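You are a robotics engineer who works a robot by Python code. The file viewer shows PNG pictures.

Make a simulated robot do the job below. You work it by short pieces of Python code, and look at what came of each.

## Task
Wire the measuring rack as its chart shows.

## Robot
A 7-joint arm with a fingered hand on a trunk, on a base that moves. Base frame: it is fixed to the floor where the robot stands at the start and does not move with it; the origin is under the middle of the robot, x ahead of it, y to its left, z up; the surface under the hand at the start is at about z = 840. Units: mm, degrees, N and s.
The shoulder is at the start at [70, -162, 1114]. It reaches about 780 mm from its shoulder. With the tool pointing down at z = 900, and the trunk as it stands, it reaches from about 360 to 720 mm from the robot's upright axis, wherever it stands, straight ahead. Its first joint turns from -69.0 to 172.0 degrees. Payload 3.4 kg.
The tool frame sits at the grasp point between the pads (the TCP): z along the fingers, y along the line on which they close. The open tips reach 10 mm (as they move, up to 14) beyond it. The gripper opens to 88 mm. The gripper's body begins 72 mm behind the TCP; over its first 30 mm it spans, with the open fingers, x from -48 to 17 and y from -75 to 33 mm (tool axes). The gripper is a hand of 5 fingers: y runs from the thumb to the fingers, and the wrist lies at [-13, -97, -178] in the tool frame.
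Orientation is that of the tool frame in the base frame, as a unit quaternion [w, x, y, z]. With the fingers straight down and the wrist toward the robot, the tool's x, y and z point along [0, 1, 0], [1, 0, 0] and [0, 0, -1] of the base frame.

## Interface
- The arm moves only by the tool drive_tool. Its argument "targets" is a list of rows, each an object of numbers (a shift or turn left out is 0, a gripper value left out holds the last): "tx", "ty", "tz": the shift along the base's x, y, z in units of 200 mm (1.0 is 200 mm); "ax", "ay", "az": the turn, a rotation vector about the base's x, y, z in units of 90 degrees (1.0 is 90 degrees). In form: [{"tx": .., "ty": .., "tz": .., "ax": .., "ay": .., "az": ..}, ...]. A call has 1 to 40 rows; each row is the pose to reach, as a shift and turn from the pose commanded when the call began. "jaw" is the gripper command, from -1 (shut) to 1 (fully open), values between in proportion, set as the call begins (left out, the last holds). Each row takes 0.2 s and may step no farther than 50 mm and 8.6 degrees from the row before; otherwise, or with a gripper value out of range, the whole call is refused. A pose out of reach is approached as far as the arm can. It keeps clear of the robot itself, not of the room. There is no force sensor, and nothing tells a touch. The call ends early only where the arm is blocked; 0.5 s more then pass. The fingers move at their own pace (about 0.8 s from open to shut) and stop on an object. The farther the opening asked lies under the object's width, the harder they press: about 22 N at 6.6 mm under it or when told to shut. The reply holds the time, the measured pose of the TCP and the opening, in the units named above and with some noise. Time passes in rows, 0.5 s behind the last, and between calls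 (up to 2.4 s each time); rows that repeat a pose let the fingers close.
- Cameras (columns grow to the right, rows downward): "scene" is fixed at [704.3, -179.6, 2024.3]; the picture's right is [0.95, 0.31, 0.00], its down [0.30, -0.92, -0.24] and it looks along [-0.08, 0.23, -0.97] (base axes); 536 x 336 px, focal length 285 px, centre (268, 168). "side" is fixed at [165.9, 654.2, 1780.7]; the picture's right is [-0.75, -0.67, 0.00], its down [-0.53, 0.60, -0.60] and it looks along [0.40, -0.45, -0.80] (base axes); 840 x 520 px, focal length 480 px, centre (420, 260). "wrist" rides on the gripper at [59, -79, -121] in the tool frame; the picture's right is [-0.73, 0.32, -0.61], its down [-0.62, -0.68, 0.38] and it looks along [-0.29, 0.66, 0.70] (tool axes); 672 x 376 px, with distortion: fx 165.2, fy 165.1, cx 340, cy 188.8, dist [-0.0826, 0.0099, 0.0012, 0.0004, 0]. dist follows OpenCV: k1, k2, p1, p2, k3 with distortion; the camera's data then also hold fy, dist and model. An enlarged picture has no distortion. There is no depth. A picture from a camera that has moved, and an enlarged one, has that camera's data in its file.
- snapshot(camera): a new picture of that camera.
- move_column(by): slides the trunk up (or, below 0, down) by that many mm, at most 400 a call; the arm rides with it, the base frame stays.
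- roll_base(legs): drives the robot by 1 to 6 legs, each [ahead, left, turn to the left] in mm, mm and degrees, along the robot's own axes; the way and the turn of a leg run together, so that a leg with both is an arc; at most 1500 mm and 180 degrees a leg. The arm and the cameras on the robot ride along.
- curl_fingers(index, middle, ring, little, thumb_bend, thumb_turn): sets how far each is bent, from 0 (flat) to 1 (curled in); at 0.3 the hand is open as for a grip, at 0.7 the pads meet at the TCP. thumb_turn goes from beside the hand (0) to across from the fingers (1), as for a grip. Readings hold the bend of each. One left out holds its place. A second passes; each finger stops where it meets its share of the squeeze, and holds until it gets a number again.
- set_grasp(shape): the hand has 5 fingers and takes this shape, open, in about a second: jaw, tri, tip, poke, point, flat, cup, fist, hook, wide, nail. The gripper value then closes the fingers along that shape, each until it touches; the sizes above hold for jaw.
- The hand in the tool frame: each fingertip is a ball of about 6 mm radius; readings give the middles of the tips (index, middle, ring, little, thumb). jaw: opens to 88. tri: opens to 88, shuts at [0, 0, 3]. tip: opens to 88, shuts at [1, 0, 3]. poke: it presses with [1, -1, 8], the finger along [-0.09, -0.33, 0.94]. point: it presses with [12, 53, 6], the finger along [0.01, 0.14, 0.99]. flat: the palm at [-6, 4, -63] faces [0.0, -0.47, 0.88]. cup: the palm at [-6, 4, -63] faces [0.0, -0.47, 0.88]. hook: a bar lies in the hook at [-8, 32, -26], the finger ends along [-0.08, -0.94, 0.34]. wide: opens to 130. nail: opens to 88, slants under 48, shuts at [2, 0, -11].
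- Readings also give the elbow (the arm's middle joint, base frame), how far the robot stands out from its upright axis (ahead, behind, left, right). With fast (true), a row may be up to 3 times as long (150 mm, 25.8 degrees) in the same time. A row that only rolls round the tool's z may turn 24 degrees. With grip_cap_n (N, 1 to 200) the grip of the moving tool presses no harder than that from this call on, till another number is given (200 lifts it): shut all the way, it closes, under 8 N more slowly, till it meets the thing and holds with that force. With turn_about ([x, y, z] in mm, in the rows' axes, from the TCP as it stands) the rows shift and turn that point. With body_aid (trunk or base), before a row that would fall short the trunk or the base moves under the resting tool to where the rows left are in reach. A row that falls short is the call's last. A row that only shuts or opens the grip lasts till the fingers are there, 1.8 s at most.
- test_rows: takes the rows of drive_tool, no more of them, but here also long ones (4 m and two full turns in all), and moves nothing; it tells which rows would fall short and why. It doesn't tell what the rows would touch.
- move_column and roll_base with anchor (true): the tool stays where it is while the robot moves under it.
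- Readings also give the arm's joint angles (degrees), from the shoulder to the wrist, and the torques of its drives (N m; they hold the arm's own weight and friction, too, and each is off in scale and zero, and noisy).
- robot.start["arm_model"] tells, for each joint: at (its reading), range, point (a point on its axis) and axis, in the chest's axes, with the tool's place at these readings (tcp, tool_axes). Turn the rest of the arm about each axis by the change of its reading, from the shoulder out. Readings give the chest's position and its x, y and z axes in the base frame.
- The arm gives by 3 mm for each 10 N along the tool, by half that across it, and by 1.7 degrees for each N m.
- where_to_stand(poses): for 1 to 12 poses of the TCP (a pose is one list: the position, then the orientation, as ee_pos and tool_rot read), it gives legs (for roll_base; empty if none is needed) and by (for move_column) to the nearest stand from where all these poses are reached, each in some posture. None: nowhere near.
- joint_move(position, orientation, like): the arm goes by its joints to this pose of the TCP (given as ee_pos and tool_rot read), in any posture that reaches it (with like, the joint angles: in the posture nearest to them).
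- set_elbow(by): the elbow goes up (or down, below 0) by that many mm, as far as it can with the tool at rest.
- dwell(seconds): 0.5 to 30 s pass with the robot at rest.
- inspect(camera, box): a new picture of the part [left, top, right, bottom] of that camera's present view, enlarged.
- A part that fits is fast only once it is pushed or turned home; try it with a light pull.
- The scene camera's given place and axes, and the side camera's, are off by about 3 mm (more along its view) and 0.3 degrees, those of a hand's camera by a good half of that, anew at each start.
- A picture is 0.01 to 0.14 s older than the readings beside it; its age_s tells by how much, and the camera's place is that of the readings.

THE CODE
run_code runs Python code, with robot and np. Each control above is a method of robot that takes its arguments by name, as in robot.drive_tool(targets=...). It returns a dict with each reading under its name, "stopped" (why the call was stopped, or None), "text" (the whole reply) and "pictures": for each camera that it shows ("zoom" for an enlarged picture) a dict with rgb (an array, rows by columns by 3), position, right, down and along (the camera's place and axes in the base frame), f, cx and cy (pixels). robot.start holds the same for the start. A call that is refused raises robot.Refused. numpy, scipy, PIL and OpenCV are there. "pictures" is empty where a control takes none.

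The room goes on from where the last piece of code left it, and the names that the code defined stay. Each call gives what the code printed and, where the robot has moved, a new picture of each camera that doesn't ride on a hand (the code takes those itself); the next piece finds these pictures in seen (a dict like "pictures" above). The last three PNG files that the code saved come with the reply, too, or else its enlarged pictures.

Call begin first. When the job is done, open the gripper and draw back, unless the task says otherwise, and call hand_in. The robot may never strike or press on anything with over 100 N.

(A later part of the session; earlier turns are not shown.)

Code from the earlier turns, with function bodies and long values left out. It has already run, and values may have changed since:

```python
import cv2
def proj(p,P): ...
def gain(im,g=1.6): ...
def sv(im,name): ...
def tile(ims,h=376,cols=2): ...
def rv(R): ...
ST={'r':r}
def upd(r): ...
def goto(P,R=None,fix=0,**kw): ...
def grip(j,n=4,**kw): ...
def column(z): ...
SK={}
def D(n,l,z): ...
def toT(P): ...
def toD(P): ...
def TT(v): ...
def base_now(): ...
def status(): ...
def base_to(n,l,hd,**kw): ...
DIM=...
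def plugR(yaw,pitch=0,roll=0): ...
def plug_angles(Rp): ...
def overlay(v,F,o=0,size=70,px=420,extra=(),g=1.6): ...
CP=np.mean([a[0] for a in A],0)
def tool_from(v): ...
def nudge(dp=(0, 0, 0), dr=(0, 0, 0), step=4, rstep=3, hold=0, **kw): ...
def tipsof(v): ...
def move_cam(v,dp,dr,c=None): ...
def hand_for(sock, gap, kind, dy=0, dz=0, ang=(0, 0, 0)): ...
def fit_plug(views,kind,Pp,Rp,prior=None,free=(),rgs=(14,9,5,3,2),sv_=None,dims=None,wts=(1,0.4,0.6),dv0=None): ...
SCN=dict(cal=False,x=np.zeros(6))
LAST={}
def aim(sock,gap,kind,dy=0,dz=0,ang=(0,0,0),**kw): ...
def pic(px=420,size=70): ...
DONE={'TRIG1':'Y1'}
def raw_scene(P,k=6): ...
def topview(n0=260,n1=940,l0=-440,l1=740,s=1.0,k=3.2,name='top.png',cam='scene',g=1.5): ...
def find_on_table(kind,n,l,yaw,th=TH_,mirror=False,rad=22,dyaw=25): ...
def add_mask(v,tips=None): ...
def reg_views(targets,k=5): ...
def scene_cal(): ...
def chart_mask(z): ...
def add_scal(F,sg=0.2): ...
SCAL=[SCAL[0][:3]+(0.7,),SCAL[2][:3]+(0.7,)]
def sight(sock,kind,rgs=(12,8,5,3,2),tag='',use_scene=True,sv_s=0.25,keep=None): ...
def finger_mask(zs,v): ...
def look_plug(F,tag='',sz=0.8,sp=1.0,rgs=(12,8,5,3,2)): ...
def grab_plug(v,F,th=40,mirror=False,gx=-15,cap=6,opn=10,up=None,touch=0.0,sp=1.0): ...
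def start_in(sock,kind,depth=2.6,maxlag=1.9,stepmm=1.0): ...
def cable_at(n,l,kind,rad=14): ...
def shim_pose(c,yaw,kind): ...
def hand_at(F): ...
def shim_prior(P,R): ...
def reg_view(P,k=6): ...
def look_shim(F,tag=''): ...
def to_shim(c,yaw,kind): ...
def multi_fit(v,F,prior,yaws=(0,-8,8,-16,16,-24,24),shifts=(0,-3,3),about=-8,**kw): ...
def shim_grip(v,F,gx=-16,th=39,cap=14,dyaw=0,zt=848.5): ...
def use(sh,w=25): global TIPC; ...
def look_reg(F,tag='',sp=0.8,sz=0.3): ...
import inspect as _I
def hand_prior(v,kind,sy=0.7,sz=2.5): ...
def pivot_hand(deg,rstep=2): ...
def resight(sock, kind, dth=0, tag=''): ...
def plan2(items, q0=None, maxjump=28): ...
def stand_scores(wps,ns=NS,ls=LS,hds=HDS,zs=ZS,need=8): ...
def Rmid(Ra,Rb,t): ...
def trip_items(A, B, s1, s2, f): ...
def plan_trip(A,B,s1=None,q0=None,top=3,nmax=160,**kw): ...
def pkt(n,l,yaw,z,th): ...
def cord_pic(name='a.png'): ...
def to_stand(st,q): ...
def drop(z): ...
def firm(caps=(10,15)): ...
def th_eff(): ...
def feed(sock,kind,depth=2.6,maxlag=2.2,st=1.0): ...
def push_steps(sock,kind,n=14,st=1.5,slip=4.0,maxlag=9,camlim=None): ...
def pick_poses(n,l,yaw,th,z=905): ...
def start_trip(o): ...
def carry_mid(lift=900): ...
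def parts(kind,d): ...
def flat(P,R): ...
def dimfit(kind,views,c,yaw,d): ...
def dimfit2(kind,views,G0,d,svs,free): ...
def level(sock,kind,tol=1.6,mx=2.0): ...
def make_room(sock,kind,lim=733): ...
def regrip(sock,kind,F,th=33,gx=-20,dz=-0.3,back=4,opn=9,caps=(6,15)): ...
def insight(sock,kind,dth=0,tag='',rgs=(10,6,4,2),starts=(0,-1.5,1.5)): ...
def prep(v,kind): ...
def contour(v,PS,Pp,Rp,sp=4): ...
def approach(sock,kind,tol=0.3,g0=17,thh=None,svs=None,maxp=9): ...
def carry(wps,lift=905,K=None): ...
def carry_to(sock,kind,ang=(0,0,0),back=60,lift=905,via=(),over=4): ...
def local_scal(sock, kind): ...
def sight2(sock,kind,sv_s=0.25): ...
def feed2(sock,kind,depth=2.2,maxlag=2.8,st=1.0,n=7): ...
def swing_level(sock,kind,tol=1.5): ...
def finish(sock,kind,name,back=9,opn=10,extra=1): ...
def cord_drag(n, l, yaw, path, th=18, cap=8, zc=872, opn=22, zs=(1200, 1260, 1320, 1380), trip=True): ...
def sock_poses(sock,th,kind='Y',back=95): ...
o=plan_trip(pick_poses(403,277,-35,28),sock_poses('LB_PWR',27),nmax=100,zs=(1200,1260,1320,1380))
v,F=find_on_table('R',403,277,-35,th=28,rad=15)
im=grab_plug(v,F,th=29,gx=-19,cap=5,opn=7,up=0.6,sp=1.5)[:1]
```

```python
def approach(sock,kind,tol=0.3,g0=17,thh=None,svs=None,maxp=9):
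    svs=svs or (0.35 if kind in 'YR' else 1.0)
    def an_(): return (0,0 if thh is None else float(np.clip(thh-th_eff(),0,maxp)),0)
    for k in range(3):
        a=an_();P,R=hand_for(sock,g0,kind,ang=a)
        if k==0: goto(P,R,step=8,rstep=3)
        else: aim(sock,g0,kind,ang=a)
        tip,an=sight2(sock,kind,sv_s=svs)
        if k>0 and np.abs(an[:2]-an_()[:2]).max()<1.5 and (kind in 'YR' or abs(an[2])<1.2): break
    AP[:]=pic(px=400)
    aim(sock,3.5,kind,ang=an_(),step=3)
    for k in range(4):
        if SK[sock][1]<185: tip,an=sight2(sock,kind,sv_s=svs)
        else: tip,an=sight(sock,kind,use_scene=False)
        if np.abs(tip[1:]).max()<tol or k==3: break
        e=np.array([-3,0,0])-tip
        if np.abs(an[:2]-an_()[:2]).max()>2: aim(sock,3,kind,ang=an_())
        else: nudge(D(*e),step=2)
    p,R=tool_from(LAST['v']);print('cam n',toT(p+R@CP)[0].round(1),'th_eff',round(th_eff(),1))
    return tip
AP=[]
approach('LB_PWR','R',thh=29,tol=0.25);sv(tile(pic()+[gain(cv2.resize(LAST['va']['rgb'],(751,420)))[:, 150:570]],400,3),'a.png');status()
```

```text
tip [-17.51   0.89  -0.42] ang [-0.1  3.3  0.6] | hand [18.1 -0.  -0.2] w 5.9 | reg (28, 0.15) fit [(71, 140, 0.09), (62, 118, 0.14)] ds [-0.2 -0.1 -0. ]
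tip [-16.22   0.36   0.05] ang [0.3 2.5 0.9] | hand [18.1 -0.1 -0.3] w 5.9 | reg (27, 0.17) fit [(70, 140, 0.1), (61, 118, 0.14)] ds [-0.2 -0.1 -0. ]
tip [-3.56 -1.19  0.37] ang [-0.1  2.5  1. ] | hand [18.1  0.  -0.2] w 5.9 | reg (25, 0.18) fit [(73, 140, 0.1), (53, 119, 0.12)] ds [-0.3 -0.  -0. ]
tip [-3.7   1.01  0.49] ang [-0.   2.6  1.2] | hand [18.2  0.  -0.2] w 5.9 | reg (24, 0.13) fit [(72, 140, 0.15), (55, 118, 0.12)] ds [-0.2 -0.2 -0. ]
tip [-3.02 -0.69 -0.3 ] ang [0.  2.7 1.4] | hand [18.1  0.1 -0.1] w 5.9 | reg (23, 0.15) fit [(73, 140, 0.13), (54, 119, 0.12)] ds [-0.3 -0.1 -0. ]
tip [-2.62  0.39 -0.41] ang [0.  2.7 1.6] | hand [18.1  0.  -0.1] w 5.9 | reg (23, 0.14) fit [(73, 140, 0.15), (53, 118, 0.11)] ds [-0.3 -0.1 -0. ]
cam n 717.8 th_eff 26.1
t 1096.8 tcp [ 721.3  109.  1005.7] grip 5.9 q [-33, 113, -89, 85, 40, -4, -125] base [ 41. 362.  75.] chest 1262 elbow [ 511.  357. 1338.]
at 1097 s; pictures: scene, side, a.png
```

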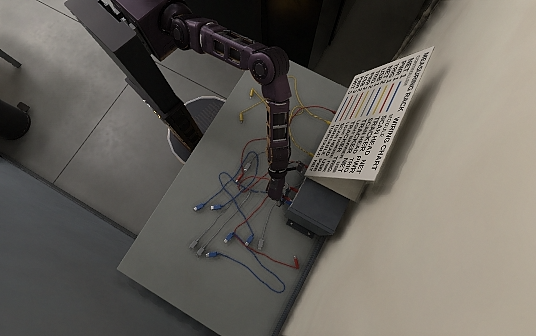

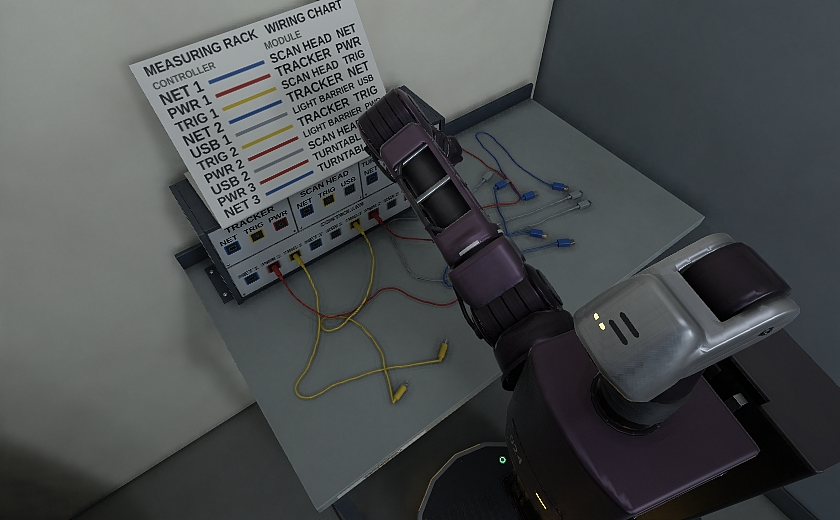

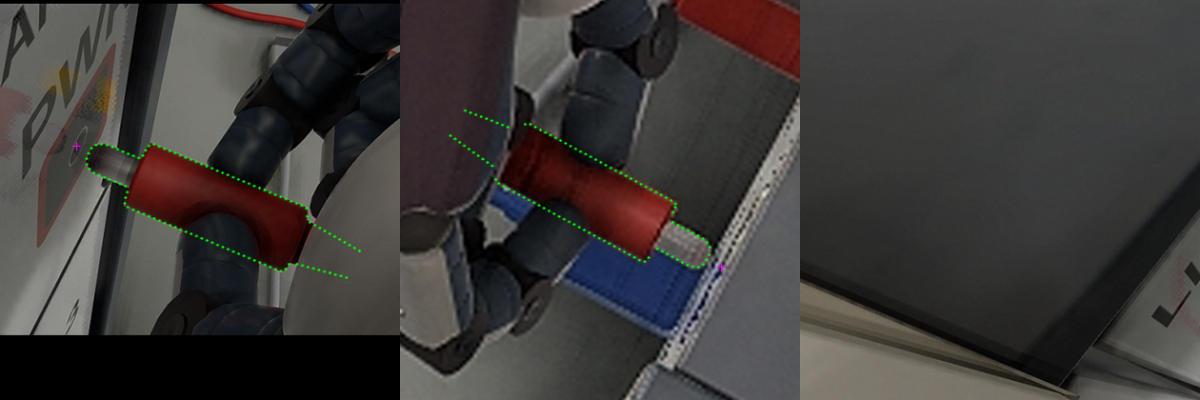

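```python
def touch(sock,kind,tol=0.3):
    for k in range(3):
        tip=LAST['tip'];nudge(D(-0.9-tip[0] if k==0 else 0,-0.6*tip[1],-0.6*tip[2]),step=1)
        tip,an=sight2(sock,kind,sv_s=0.35 if kind in 'YR' else 1) if SK[sock][1]<185 else sight(sock,kind,use_scene=False)
        if np.abs(tip[1:]).max()<tol: break
touch('LB_PWR','R')
ims=feed2('LB_PWR','R',depth=2.2,maxlag=2.8,st=1.2)
if LAST['tip'][0]>1.1:
    ims+=level('LB_PWR','R');make_room('LB_PWR','R',738)
    ims+=push_steps('LB_PWR','R',st=2.0,maxlag=9,camlim=741)
sv(tile(ims[-2:]+pic(),400,3),'a.png')
```

```text
tip [-1.44  0.82  0.75] ang [-0.1  2.5  1.8] | hand [18.1  0.  -0.1] w 5.9 | reg (23, 0.16) fit [(67, 140, 0.13), (51, 119, 0.1)] ds [-0.3 -0.  -0. ]
tip [-0.98 -0.46  0.47] ang [-0.1  2.4  1.7] | hand [18.1  0.  -0.2] w 5.9 | reg (21, 0.17) fit [(67, 140, 0.14), (48, 119, 0.1)] ds [-0.2 -0.1 -0. ]
tip [-1.36  0.06 -0.33] ang [-0.   2.6  1.7] | hand [18.1  0.1 -0.1] w 5.9 | reg (22, 0.16) fit [(68, 140, 0.17), (49, 119, 0.13)] ds [-0.2 -0.1 -0. ]
cmd -0.2 tip [-0.1 -0.1  0.1] ang [-0.2  3.2  1.8] | hand [18.1 -0.   0. ] [0.8 9.4 1.7] w 5.9 | reg 21 fit (64, 140, 0.13) cam 720
cmd 1.0 tip [0.6 0.  0.1] ang [-0.2  2.9  1.8] | hand [18.  -0.  -0.2] [0.9 9.  1.7] w 5.9 | reg 16 fit (62, 140, 0.15) cam 721
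cmd 2.2 tip [1.7 0.  0.2] ang [0.9 3.9 1.6] | hand [17.6  0.2 -0.2] [ 1.9 10.1  1.5] w 5.9 | reg 19 fit (58, 140, 0.14) cam 723
cmd 3.4 tip [2.  0.1 0.2] ang [0.8 4.  1.6] | hand [17.6  0.1 -0.2] [ 1.8 10.2  1.5] w 5.9 | reg 19 fit (58, 140, 0.11) cam 723
cmd 4.6 tip [2.4 0.1 0.2] ang [1.3 5.5 1.6] | hand [17.3  0.3  0.1] [ 2.3 11.7  1.3] w 6.0 | reg 15 fit (55, 140, 0.11) cam 723
level tip [2.8 0.1 0.2] ang [0.7 0.9 1.6] | hand [17.5 -0.  -1.2] [1.7 7.1 1.4] w 6.0 | reg 14 fit (55, 140, 0.08) cam 724
+2.0 tip [3.2 0.  0.2] ang [1.2 1.4 1.6] | hand [17.3 -0.  -1.4] [2.2 7.7 1.2] w 6.0 | reg 18 fit (50, 140, 0.12) cam 725
+4.0 tip [4.  0.1 0.2] ang [2.3 1.1 1.4] | hand [16.7  0.2 -1.9] [3.4 7.4 1. ] w 6.0 | reg 16 fit (48, 139, 0.11) cam 726
+6.0 tip [4.6 0.2 0.3] ang [3.1 1.7 1.3] | hand [16.1  0.3 -2.1] [4.2 8.  0.7] w 6.1 | reg 14 fit (44, 140, 0.17) cam 727
+8.0 tip [5.  0.2 0.3] ang [2.4 1.2 1.3] | hand [15.6  0.1 -2.3] [3.5 7.5 0.7] w 5.9 | reg 11 fit (42, 140, 0.16) cam 728
+10.0 tip [8.4 0.3 0.3] ang [2.4 0.7 1.2] | hand [14.9  0.1 -2.6] [3.5 6.9 0.7] w 5.9 | reg 8 fit (34, 139, 0.16) cam 732
+12.0 tip [9.1 0.2 0.3] ang [1.7 1.  1.1] | hand [14.9  0.2 -2.2] [2.8 7.2 0.8] w 6.0 | reg 6 fit (30, 139, 0.11) cam 733
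at 1107 s; pictures: scene, side, a.png
```

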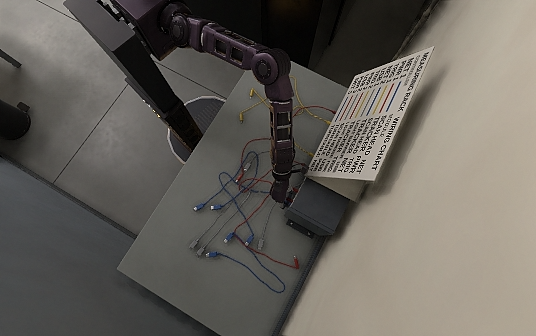

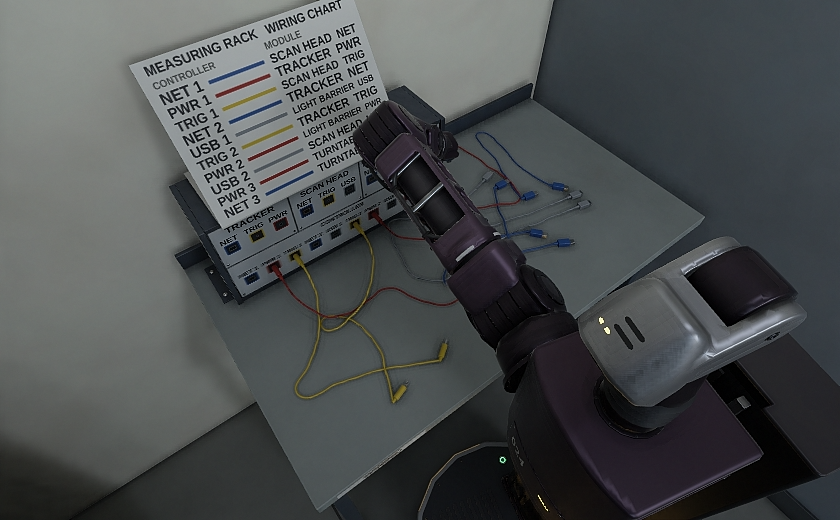

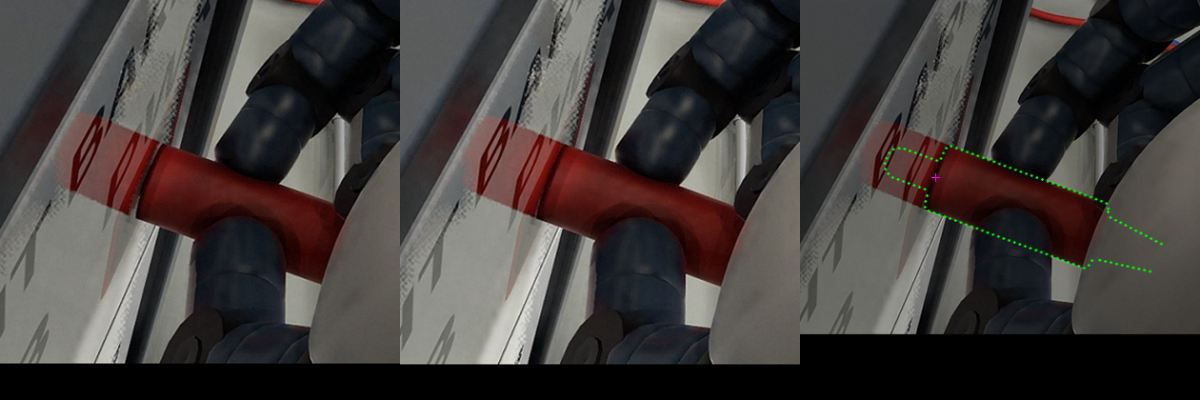

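```python
im=finish('LB_PWR','R','R1',back=10.5);sv(tile(im,400),'a.png');status()
base_to(-160,560,75)
def add_seat(sock,kind,sg=0.3):
    F=dict(P=TT(SK[sock]-[0.2,0,0]),R=plugR(0,0.5),d=DIM[kind],kind=kind);zs=raw_scene(F['P']);zc=chart_mask(move_cam(zs,SCN['x'][:3],SCN['x'][3:]))
    def pri(P,R): return np.r_[(P-F['P'])/0.02,toD(rv(R@F['R'].T))/[0.5,0.7,1.0]]
    G=fit_plug([zc],kind,F['P'],F['R'],prior=pri,sv_=2,rgs=(7,5,3,2));print(sock,'offset',toD(G['dv'][0]).round(2),plug_angles(G['R']).round(1),G['info'])
    if G['info'][0][0]>25:
        c=G['P']-G['R'][:,0]*22;SCAL.append((c,{k:zs[k] for k in ['position','right','down','along','f','cx','cy']},proj(zc,c+G['dv'][0]),sg))
print([(toT(a[0]).round().tolist(),a[3]) for a in SCAL])
OLD=list(SCAL);SCAL[:]=[a for a in OLD[:4]]
KIND={'NET':'B','PWR':'R','TRI':'Y','USB':'G'}
def kind_of(s): return KIND[s.split('_')[-1][:3]]
for s in DONE: add_seat(s,kind_of(s))
scene_cal();SOFF=np.zeros(3)
topview(270,930,-430,720,s=1.0,k=3.2,name='b.png')
```

```text
pull tip [8.6 0.1 0.3] ang [-1.   1.9  1.2] | hand [17.2 -0.5 -1.6] [-0.2  8.1  1.1] w 5.7 | reg 10 fit (36, 140, 0.18) cam 730
LB_PWR: gap 0.25 ang [-1.   2.7 -0.1] reg (29, 0.21) fit [(85, 143, 0.08)]
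t 1115.4 tcp [ 639.1  108.9 1049.6] grip 22.4 q [-5, 127, -106, 109, 28, -20, -128] base [ 41. 362.  75.] chest 1262 elbow [ 467.  321. 1424.]
[([397.0, 266.0, 846.0], 0.7), ([593.0, 607.0, 846.0], 0.7), ([717.0, 555.0, 845.0], 0.2), ([726.0, 497.0, 899.0], 0.2), ([726.0, 551.0, 898.0], 0.2), ([726.0, 336.0, 900.0], 0.25), ([726.0, 280.0, 899.0], 0.25)]
TRIG1 offset [ 0.42  0.39 -0.02] [0.  0.5 0. ] [(36, 105, 0.19)]
PWR1 offset [-0.37  0.36 -0.05] [-0.2  0.5 -0. ] [(38, 97, 0.21)]
TRIG2 offset [-0.53  0.74  0.06] [-0.4  0.4 -0. ] [(41, 110, 0.15)]
PWR2 offset [-0.31  0.4  -0.17] [0.4 0.6 0. ] [(42, 102, 0.24)]
NET3 offset [-1.26  1.47  0.16] [-0.   0.5  0. ] [(33, 125, 0.21)]
PWR3 offset [ 0.59  0.93 -0.38] [ 0.5  0.6 -0. ] [(74, 104, 0.17)]
LB_PWR offset [-0.69  1.11 -0.16] [-1.1  0.4  0. ] [(83, 116, 0.09)]
scene cal [ 1.86 -3.48 -4.99 -0.08 -0.08 -0.5 ] res [[0.28, -1.03], [1.7, 0.41], [0.05, -0.03], [-0.38, -0.26], [-0.47, -0.01], [0.31, 0.48], [0.13, 0.36], [0.08, -0.2], [0.26, 0.95], [-1.03, -0.41], [0.06, 0.13]]
at 1118 s; pictures: scene, side, a.png, b.png
```

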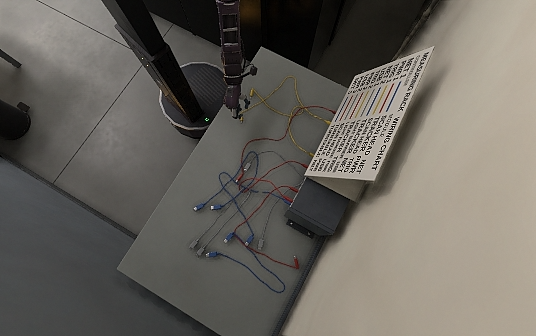

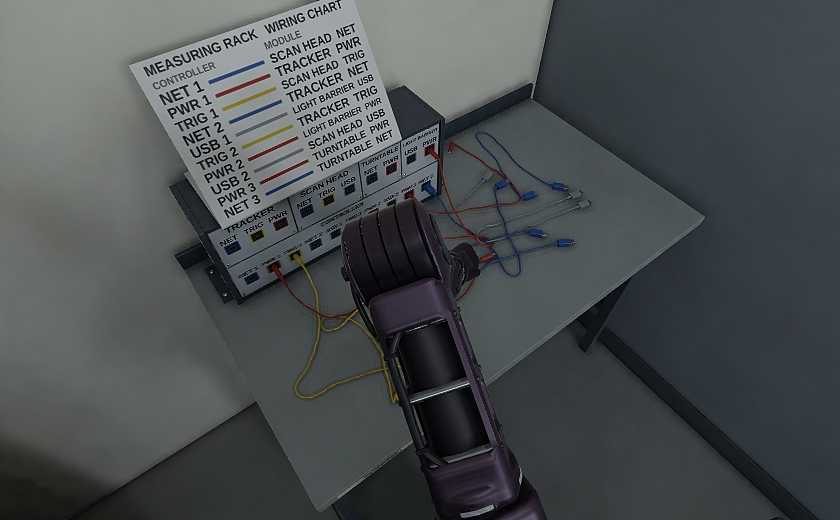

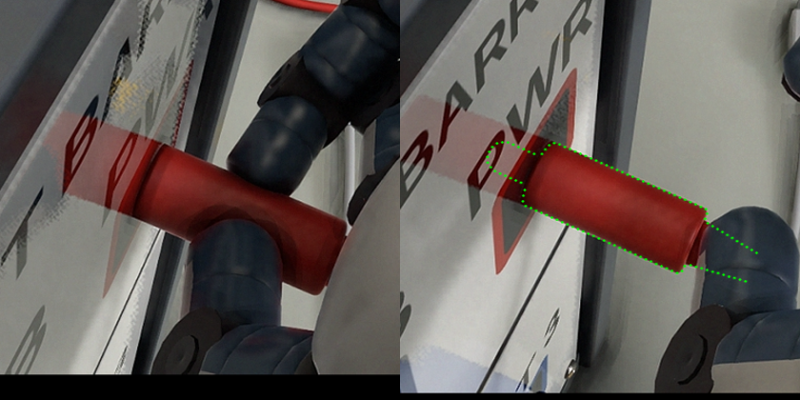

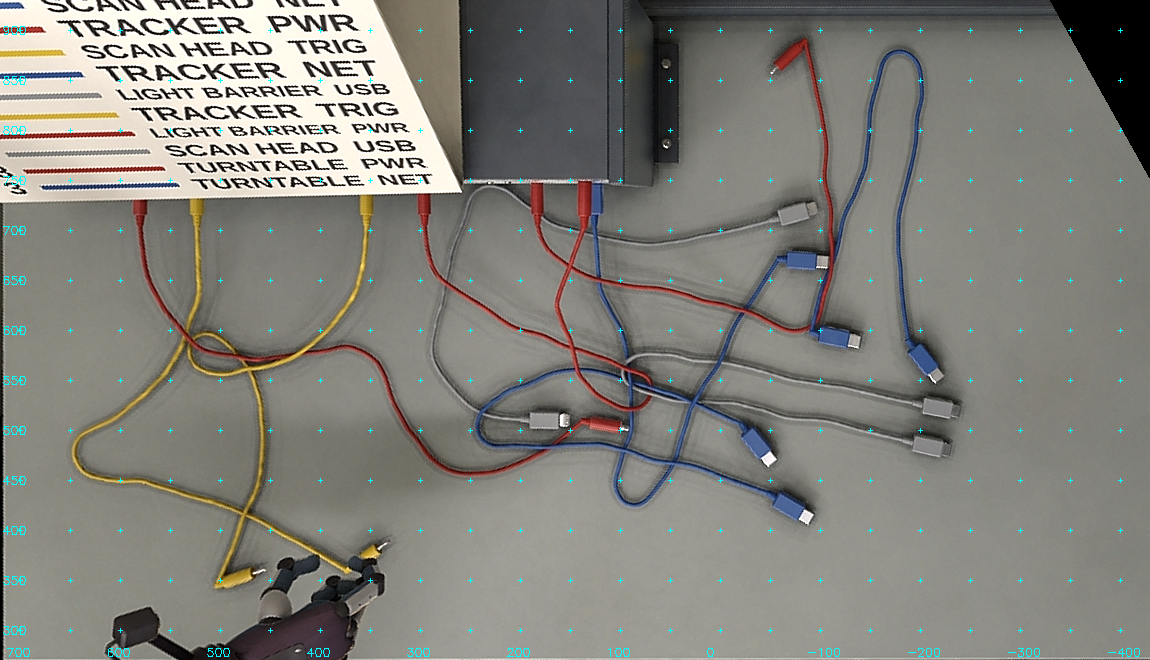

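```python
topview(400,640,40,320,s=0.35,k=6,name='a.png',g=1.7)
```

```text
at 1118 s; pictures: a.png
```

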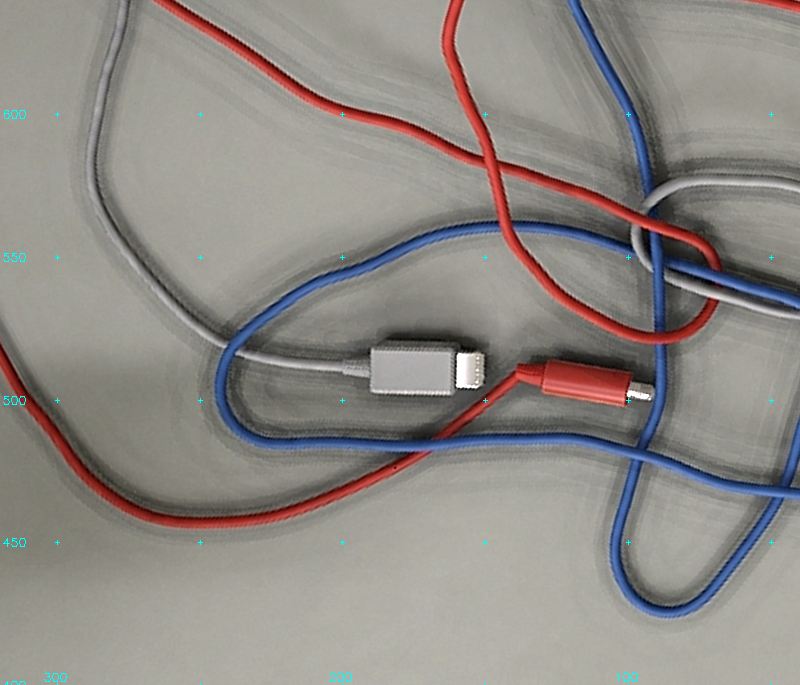

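```python
im=cord_drag(543,203,-62,[(470,165,-50),(435,85,-40)],zc=892,opn=16);sv(tile(im,300),'a.png');status()
nudge(D(-30,0,60),step=25);base_to(base_now()[0]-100,base_now()[1]+80,base_now()[2]);upd(robot.dwell(seconds=3))
topview(300,700,-130,400,s=0.6,k=4.5,name='b.png')
```

```text
30.5 [  40  365   75 1380] [  40  365   75 1380] via [507. 182. 881.] [5, 97, -91, 84, -57, 50, 16] [-10, 69, -102, 77, -101, 20, 47]
trip [  40  365   75 1380] [  40  365   75 1380] 31
t 1133.0 tcp [547.7 199.  965.3] grip 16.1 q [-1, 96, -86, 84, -57, 49, 16] base [ 47. 368.  75.] chest 1380 elbow [ 518.  312. 1381.]
t 1150.5 tcp [436.7  82.8 906.6] grip 24.4 q [-17, 82, -95, 96, -123, 22, 66] base [ 47. 368.  75.] chest 1380 elbow [ 504.  289. 1314.]
at 1156 s; pictures: scene, side, a.png, b.png
```

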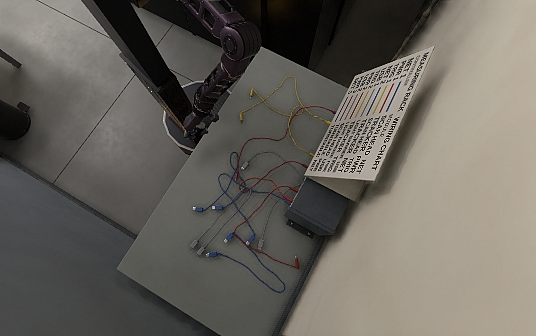

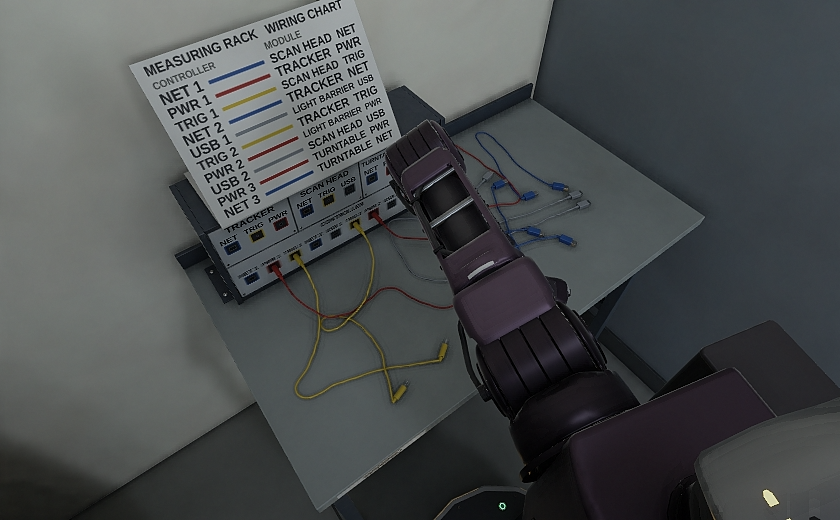

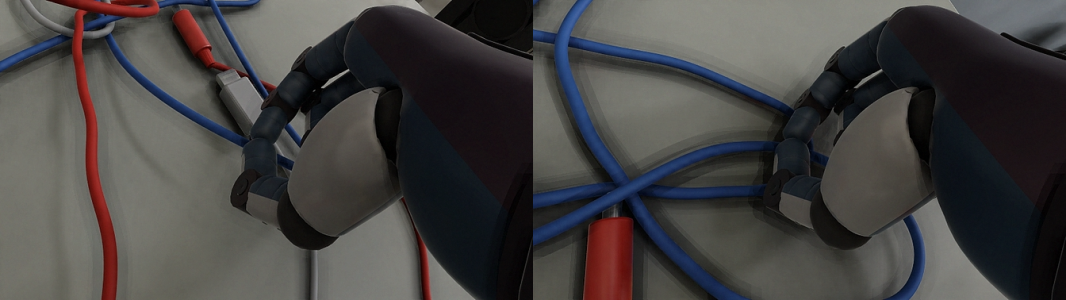

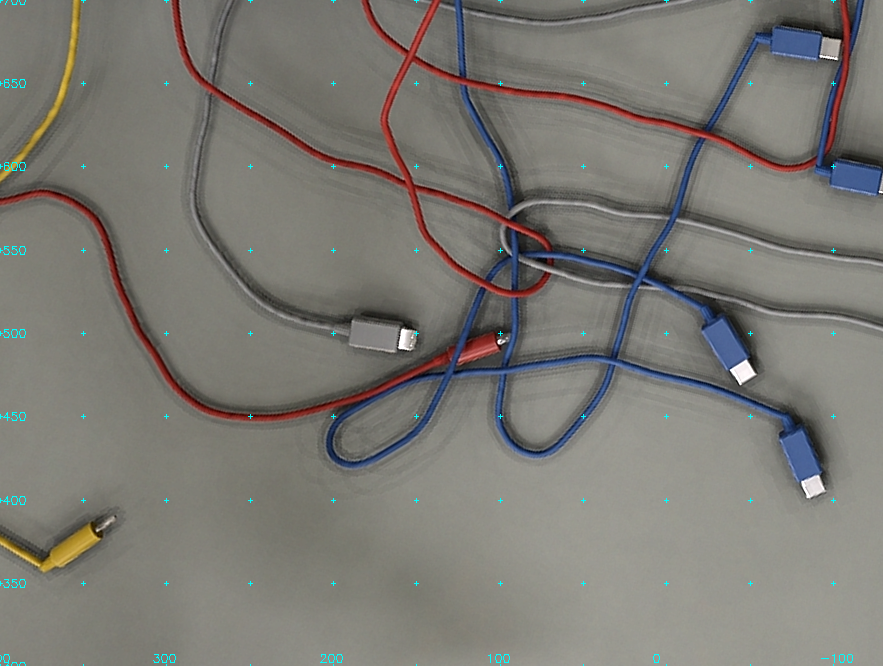

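```python
use('nail',27)
o=plan_trip(pick_poses(500,175,-96,29),sock_poses('USB1',28),nmax=120,zs=(1200,1260,1320,1380))
start_trip(o)
v,F=find_on_table('G',500,175,-96,th=29)
sv(overlay(v,F,extra=tipsof(v),size=90,px=500),'a.png')
```

```text
30.0 [  95  365   90 1200] [  95  365   90 1200] via [578. 279. 895.] [-25, 111, -116, 104, 16, 51, -27] [-11, 111, -74, 100, -112, 48, 34]
28.4 [  95  365   90 1260] [  95  365   90 1260] via [578. 279. 895.] [-30, 103, -107, 99, 19, 47, -24] [-24, 101, -61, 92, -114, 49, 37]
27.9 [  95  300   90 1200] [  95  300   90 1200] via [578. 279. 895.] [-36, 119, -99, 110, 15, 51, -19] [-34, 114, -49, 97, -100, 49, 30]
trip [  95  365   90 1200] [  95  365   90 1200] 30
t 1180.9 tcp [505.7 173.5 975.4] grip 25.5 q [-25, 111, -117, 104, 16, 51, -27] base [ 94. 373.  90.] chest 1202 elbow [ 561.  460. 1286.]
found 0.0 [497.65 159.65 846.53] [-99.1  -0.8   1.9] [(163, 174, 0.1)]
at 1182 s; pictures: scene, side, a.png
```

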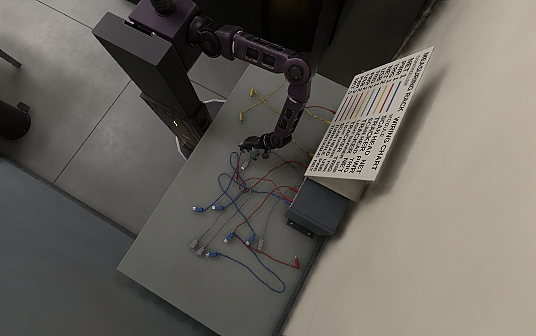

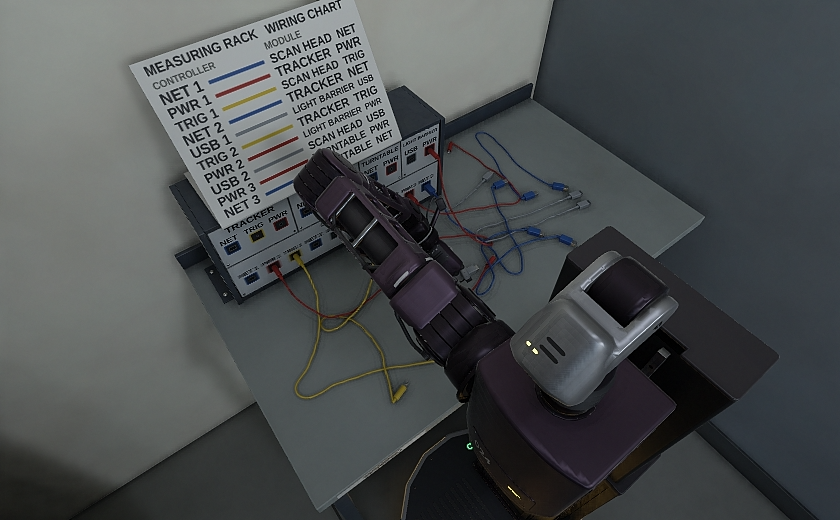

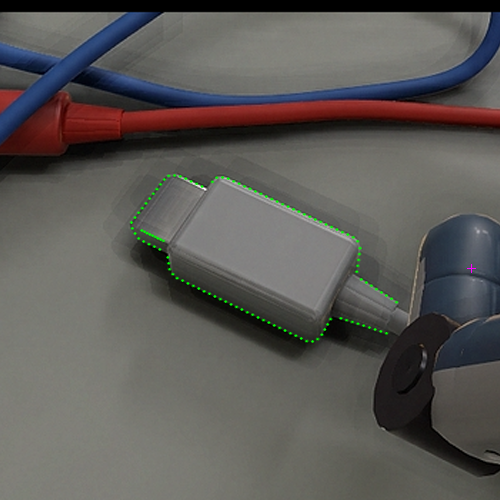

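```python
im=grab_plug(v,F,th=29,gx=-20,cap=5,opn=7,up=1.2,sp=1.0)[:1]
im.append(firm((14,)));print(th_eff())
im.append(carry_to('USB1','G',via=[pkt(540,340,-30,910,29)],lift=900,back=60,over=12));status();sv(tile(im,400,3),'a.png');print(th_eff())
```

```text
over axis from tips [19.1  0.2 -4.9] plug [499.5 160.1 845.6] [-99.   -0.2   1. ] dyaw 0.1 w 24.6 [(107, 169, 0.2)]
at axis from tips [20.2  4.4 -1.3] plug [499.7 160.1 846.2] [-101.9    0.3    0.3] dyaw -2.8 w 24.6 [(38, 170, 0.95)]
shut axis from tips [20.2  0.6 -0.7] plug [503.5 160.1 846.5] [-95.7  -0.7   0.8] dyaw 3.4 w 13.4 [(92, 169, 0.28)]
held axis from tips [20.2  0.7 -0.6] plug [503.3 158.2 856.2] [-96.   -0.1   1.4] dyaw 3.0 w 13.4 [(92, 169, 0.3)]
cap14 axis from tips [20.5  0.6 -1.3] plug [504.4 158.  855.8] [-92.8   0.8   2.6] dyaw 6.2 w 11.2 [(89, 168, 0.38)]
28.354324673349435
carried axis from tips [20.8  0.3 -1.8] plug [678.7 387.7 912. ] [-1.9  2.  -0.8] dyaw 4.0 w 11.2 [(100, 170, 0.3)]
t 1199.5 tcp [662.3 385.4 902.6] grip 11.2 q [-48, 126, -56, 116, -101, 30, 47] base [ 94. 373.  90.] chest 1200 elbow [ 523.  567. 1298.]
26.813261830281718
at 1199 s; pictures: scene, side, a.png
```

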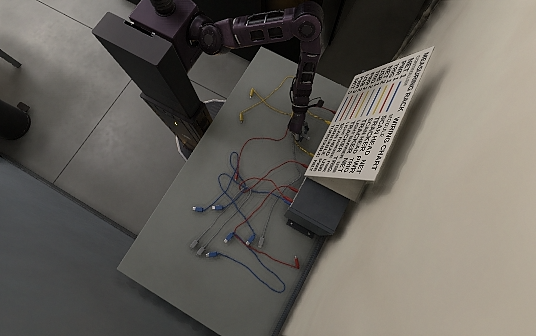

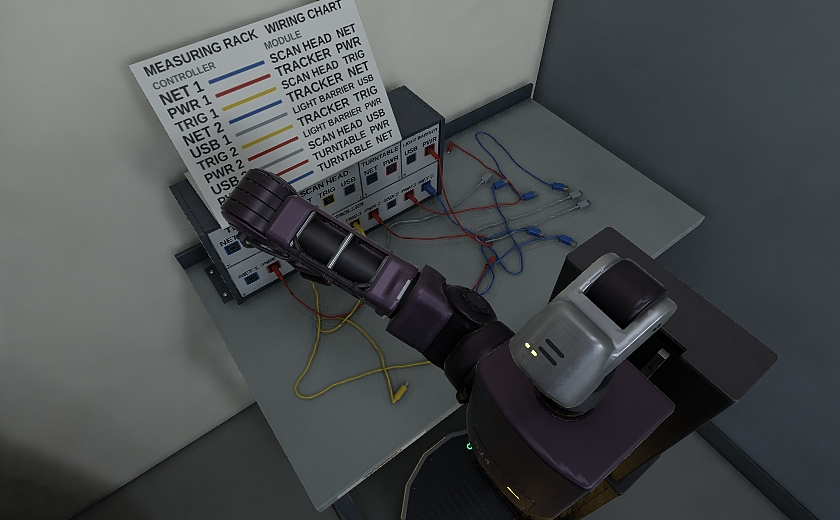

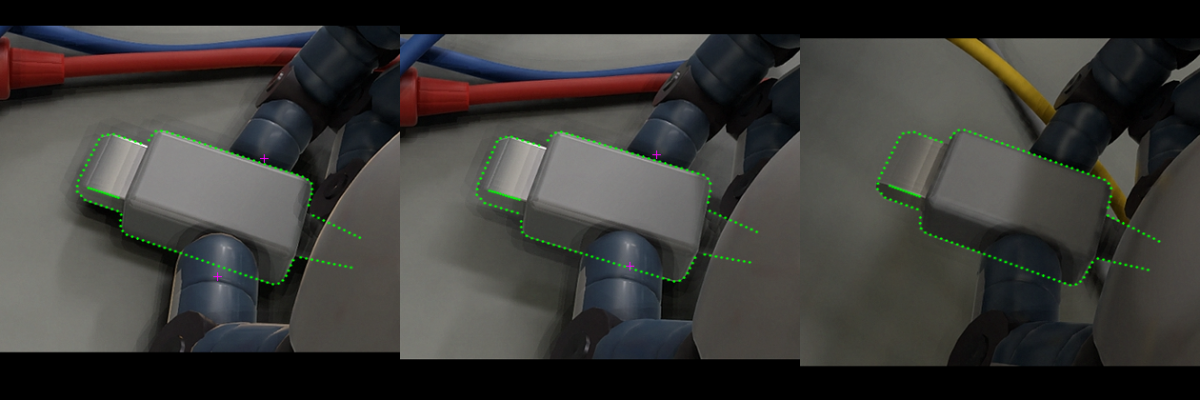

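```python
src=_I.getsource(grab_plug).replace("if abs(d[1])>1.2 or -d[2]>up+0.9:","if F['info'][0][0]<0.6*n0: print('poor fit, kept the last');F=F1\n    elif abs(d[1])>1.2 or -d[2]>up+0.9:").replace("    G,GR=pick_pose(F,th,mirror,gx,up);servo_to","    n0=F['info'][0][0];F1=F;G,GR=pick_pose(F,th,mirror,gx,up);servo_to").replace("rgs=(6,4,2)","rgs=(10,6,4,2)")
exec(src)
approach('USB1','G',thh=28.5,maxp=2);C=TT(SK['USB1'])
sv(tile(AP+[overlay(LAST['v'],LAST['F'],size=65,px=400,g=2.6,extra=[C+D(-.5,a,b) for a in(-6,6) for b in(-2.3,2.3)])],400,3),'a.png');status()
```

```text
tip [-15.59   1.11  -1.22] ang [ 0.1  1.7 -0.8] | hand [20.8  1.8  1. ] w 11.1 | reg (26, 0.2) fit [(100, 168, 0.33), (36, 122, 0.1)] ds [-0.5 -0.3 -0.1]
tip [-17.12  -0.17   0.24] ang [0.4 1.5 0.1] | hand [20.8  1.8  0.9] w 11.1 | reg (26, 0.17) fit [(96, 169, 0.32), (43, 121, 0.18)] ds [-0.6 -0.1 -0.1]
 tip [-3.81  0.22  0.57] ang [-0.1  1.4  0.4] | hand [20.8  1.9  1.1] [4.7 8.2 0.8] w 11.1 | reg (8, 0.25) fit [(88, 169, 0.39)]
 tip [-2.62  0.2   0.  ] ang [-0.1  1.3  0.5] | hand [20.8  1.9  1. ] [4.7 8.1 0.8] w 11.1 | reg (7, 0.18) fit [(93, 169, 0.41)]
cam n 722.0 th_eff 26.9
t 1203.6 tcp [720.  387.1 888.8] grip 11.1 q [-43, 119, -59, 102, -90, 30, 28] base [ 94. 373.  90.] chest 1200 elbow [ 543.  537. 1284.]
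at 1204 s; pictures: scene, side, a.png
```

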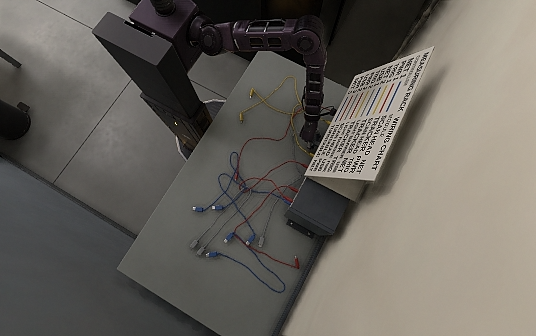

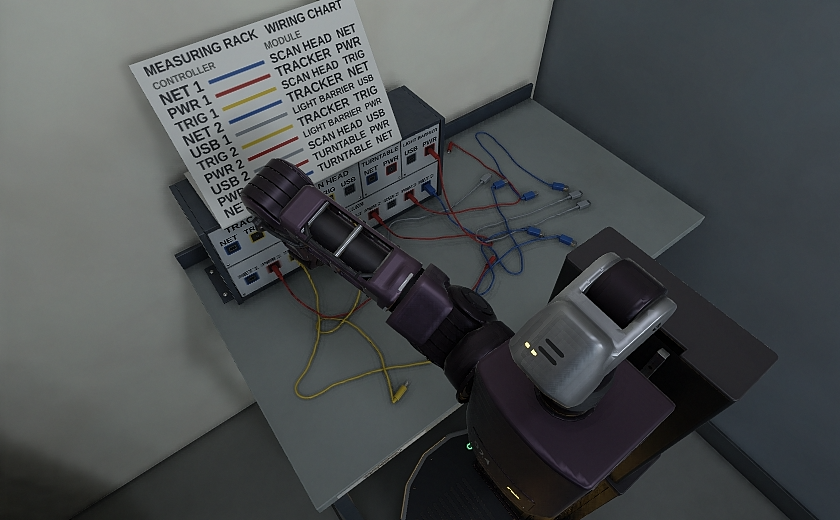

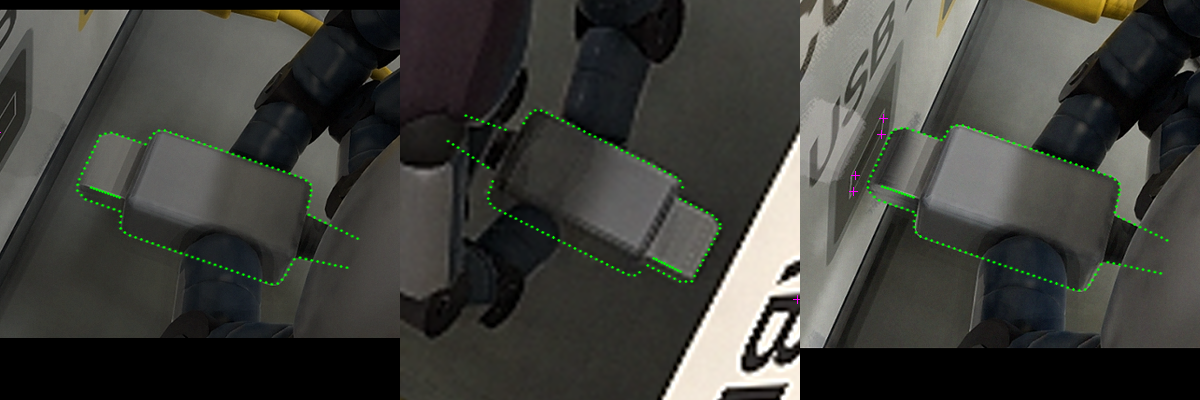

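```python
touch('USB1','G')
ims=feed2('USB1','G',depth=3.0,maxlag=3.0,st=1.2)
if LAST['tip'][0]>2.2:
    ims+=level('USB1','G');make_room('USB1','G')
    grip(-1,n=4,grip_cap_n=20);insight('USB1','G',tag='cap20')
    ims+=push_steps('USB1','G',st=2.0,maxlag=9)
sv(tile([gain(i,1.2) for i in ims[-2:]]+pic(),400,3),'a.png')
```

```text
tip [-1.47  0.02  0.34] ang [-0.1  1.2  0.4] | hand [20.8  1.8  0.9] [4.7 8.1 0.8] w 11.1 | reg (5, 0.16) fit [(76, 169, 0.43)]
 tip [-1.64  0.32 -0.39] ang [-0.2  1.1  0.5] | hand [20.8  1.8  0.8] [4.6 8.  0.8] w 11.1 | reg (7, 0.09) fit [(78, 169, 0.54)]
 tip [-1.31 -0.37 -0.11] ang [-0.1  1.1  0.5] | hand [20.8  1.8  0.9] [4.6 8.  0.8] w 11.1 | reg (5, 0.08) fit [(78, 169, 0.5)]
cmd -0.1 tip [-0.3 -0.3  0.4] ang [-0.2  1.1  0.6] | hand [20.7  1.9  0.9] [4.6 8.  0.9] w 11.1 | reg 6 fit (70, 168, 0.37) cam 725
cmd 1.1 tip [ 0.2 -0.4  0.4] ang [0.1 1.7 0.4] | hand [20.4  1.8  0.9] [4.8 8.6 0.8] w 11.1 | reg 6 fit (69, 170, 0.41) cam 725
cmd 2.3 tip [ 1.1 -0.3  0.3] ang [0.  2.6 0.2] | hand [19.8  1.7  1.1] [4.7 9.5 0.6] w 11.0 | reg 5 fit (60, 169, 0.34) cam 727
cmd 3.5 tip [ 1.5 -0.3  0.4] ang [0.6 1.6 0.1] | hand [19.5  1.8  0.9] [5.4 8.4 0.4] w 11.1 | reg 5 fit (52, 169, 0.39) cam 727
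cmd 4.7 tip [ 1.9 -0.3  0.3] ang [ 0.6  2.  -0.3] | hand [19.4  1.7  1. ] [5.4 8.8 0. ] w 11.1 | reg 6 fit (59, 169, 0.49) cam 728
cmd 5.9 tip [ 2.7 -0.1  0.4] ang [ 0.9  1.1 -0.7] | hand [18.9  1.7  0.6] [ 5.7  8.  -0.3] w 11.1 | reg 5 fit (51, 168, 0.41) cam 729
pivot tip [ 3.  -0.   0.4] ang [-0.5  0.8 -0.8] | hand [19.1  1.5  0.3] [ 4.3  5.3 -0.3] w 11.0 | reg 7 fit (50, 169, 0.37) cam 724
cap20 tip [ 3.  -0.1  0.2] ang [ 0.1  0.5 -1. ] | hand [19.3  1.5  0.1] [ 5.   5.  -0.6] w 10.0 | reg 7 fit (52, 169, 0.36) cam 724
+2.0 tip [3.2 0.1 0.3] ang [ 1.3  1.5 -1. ] | hand [18.9  1.8  0.4] [ 6.3  6.1 -0.9] w 9.9 | reg 6 fit (53, 169, 0.38) cam 725
+4.0 tip [3.6 0.2 0.3] ang [ 3.1  1.1 -0.9] | hand [18.   1.8 -0.4] [ 7.8  5.2 -0.9] w 9.8 | reg 5 fit (49, 169, 0.41) cam 725
+6.0 tip [3.8 0.1 0.3] ang [ 3.5  1.6 -0.9] | hand [17.6  1.7 -0.5] [ 8.3  5.7 -0.9] w 9.9 | reg 6 fit (50, 169, 0.45) cam 726
+8.0 tip [4.2 0.3 0.3] ang [ 3.8  1.4 -0.8] | hand [17.1  1.5 -0.7] [ 8.5  5.5 -0.8] w 10.0 | reg 5 fit (45, 168, 0.54) cam 727
+10.0 tip [4.7 0.4 0.4] ang [ 4.2  1.3 -1. ] | hand [16.6  1.4 -0.9] [ 9.   5.4 -1. ] w 9.9 | reg 5 fit (40, 169, 0.58) cam 728
+12.0 tip [8.3 0.3 0. ] ang [ 3.   0.7 -1.3] | hand [16.9  1.2 -1.1] [ 7.8  4.8 -1.2] w 9.8 | reg 4 fit (33, 167, 0.51) cam 731
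at 1216 s; pictures: scene, side, a.png
```

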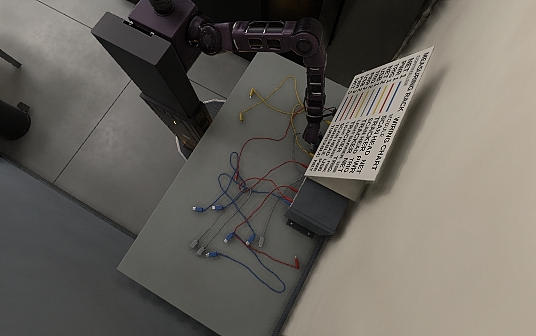

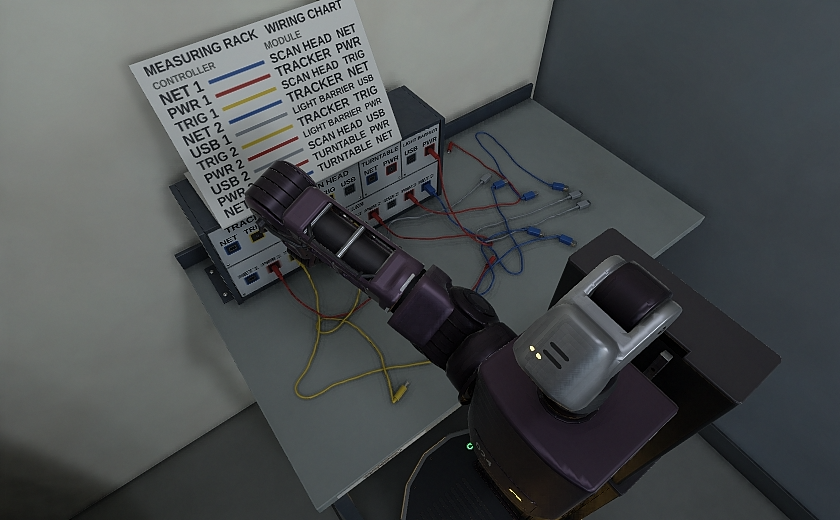

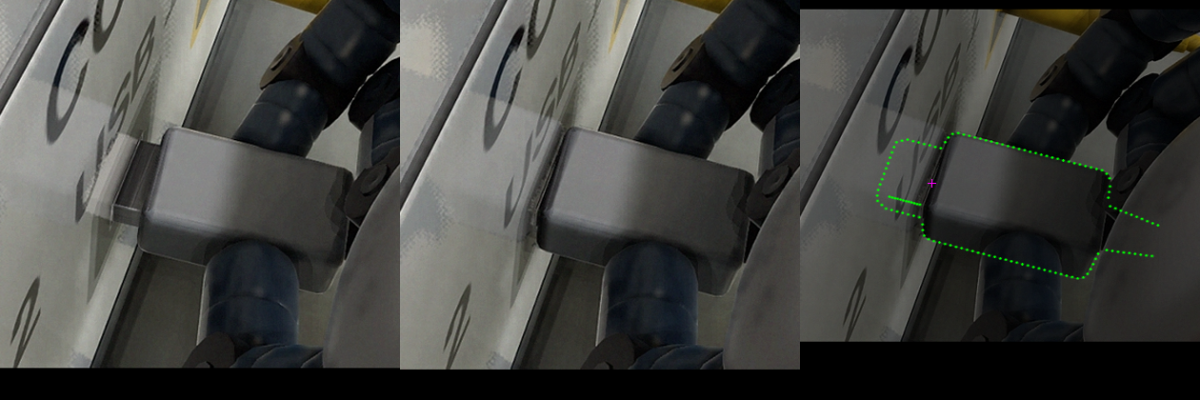

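```python
nudge(D(1.0,1.2,0.2),step=1);insight('USB1','G',tag='straight')
im=finish('USB1','G','G2',back=12,extra=0.5,opn=8);sv(tile(im,400),'a.png');status()
def stand_off():
    n,l,hd=base_now();z=ST['r']['chest position'][2]
    if z<1380: column(1400)
    base_to(-170,620,hd)
stand_off();topview(270,930,-430,720,s=1.0,k=3.2,name='b.png')
```

```text
straight tip [ 8.4  0.2 -0. ] ang [ 2.3  0.3 -1.1] | hand [16.8  0.9 -1.3] [ 7.1  4.5 -0.9] w 9.8 | reg 5 fit (34, 169, 0.42) cam 731
pull tip [ 8.5 -0.1  0. ] ang [-2.1 -0.4 -1.7] | hand [19.3  0.1 -0.6] [ 2.5  3.6 -1.1] w 9.2 | reg 6 fit (38, 170, 0.39) cam 728
USB1: gap 0.41 ang [-1.7 -1.1 -0.3] reg (27, 0.14) fit [(90, 173, 0.38)]
t 1225.7 tcp [639.2 391.4 963.6] grip 25.2 q [-37, 136, -66, 129, -110, 30, 55] base [ 94. 373.  90.] chest 1201 elbow [ 496.  567. 1354.]
at 1231 s; pictures: scene, side, a.png, b.png
```

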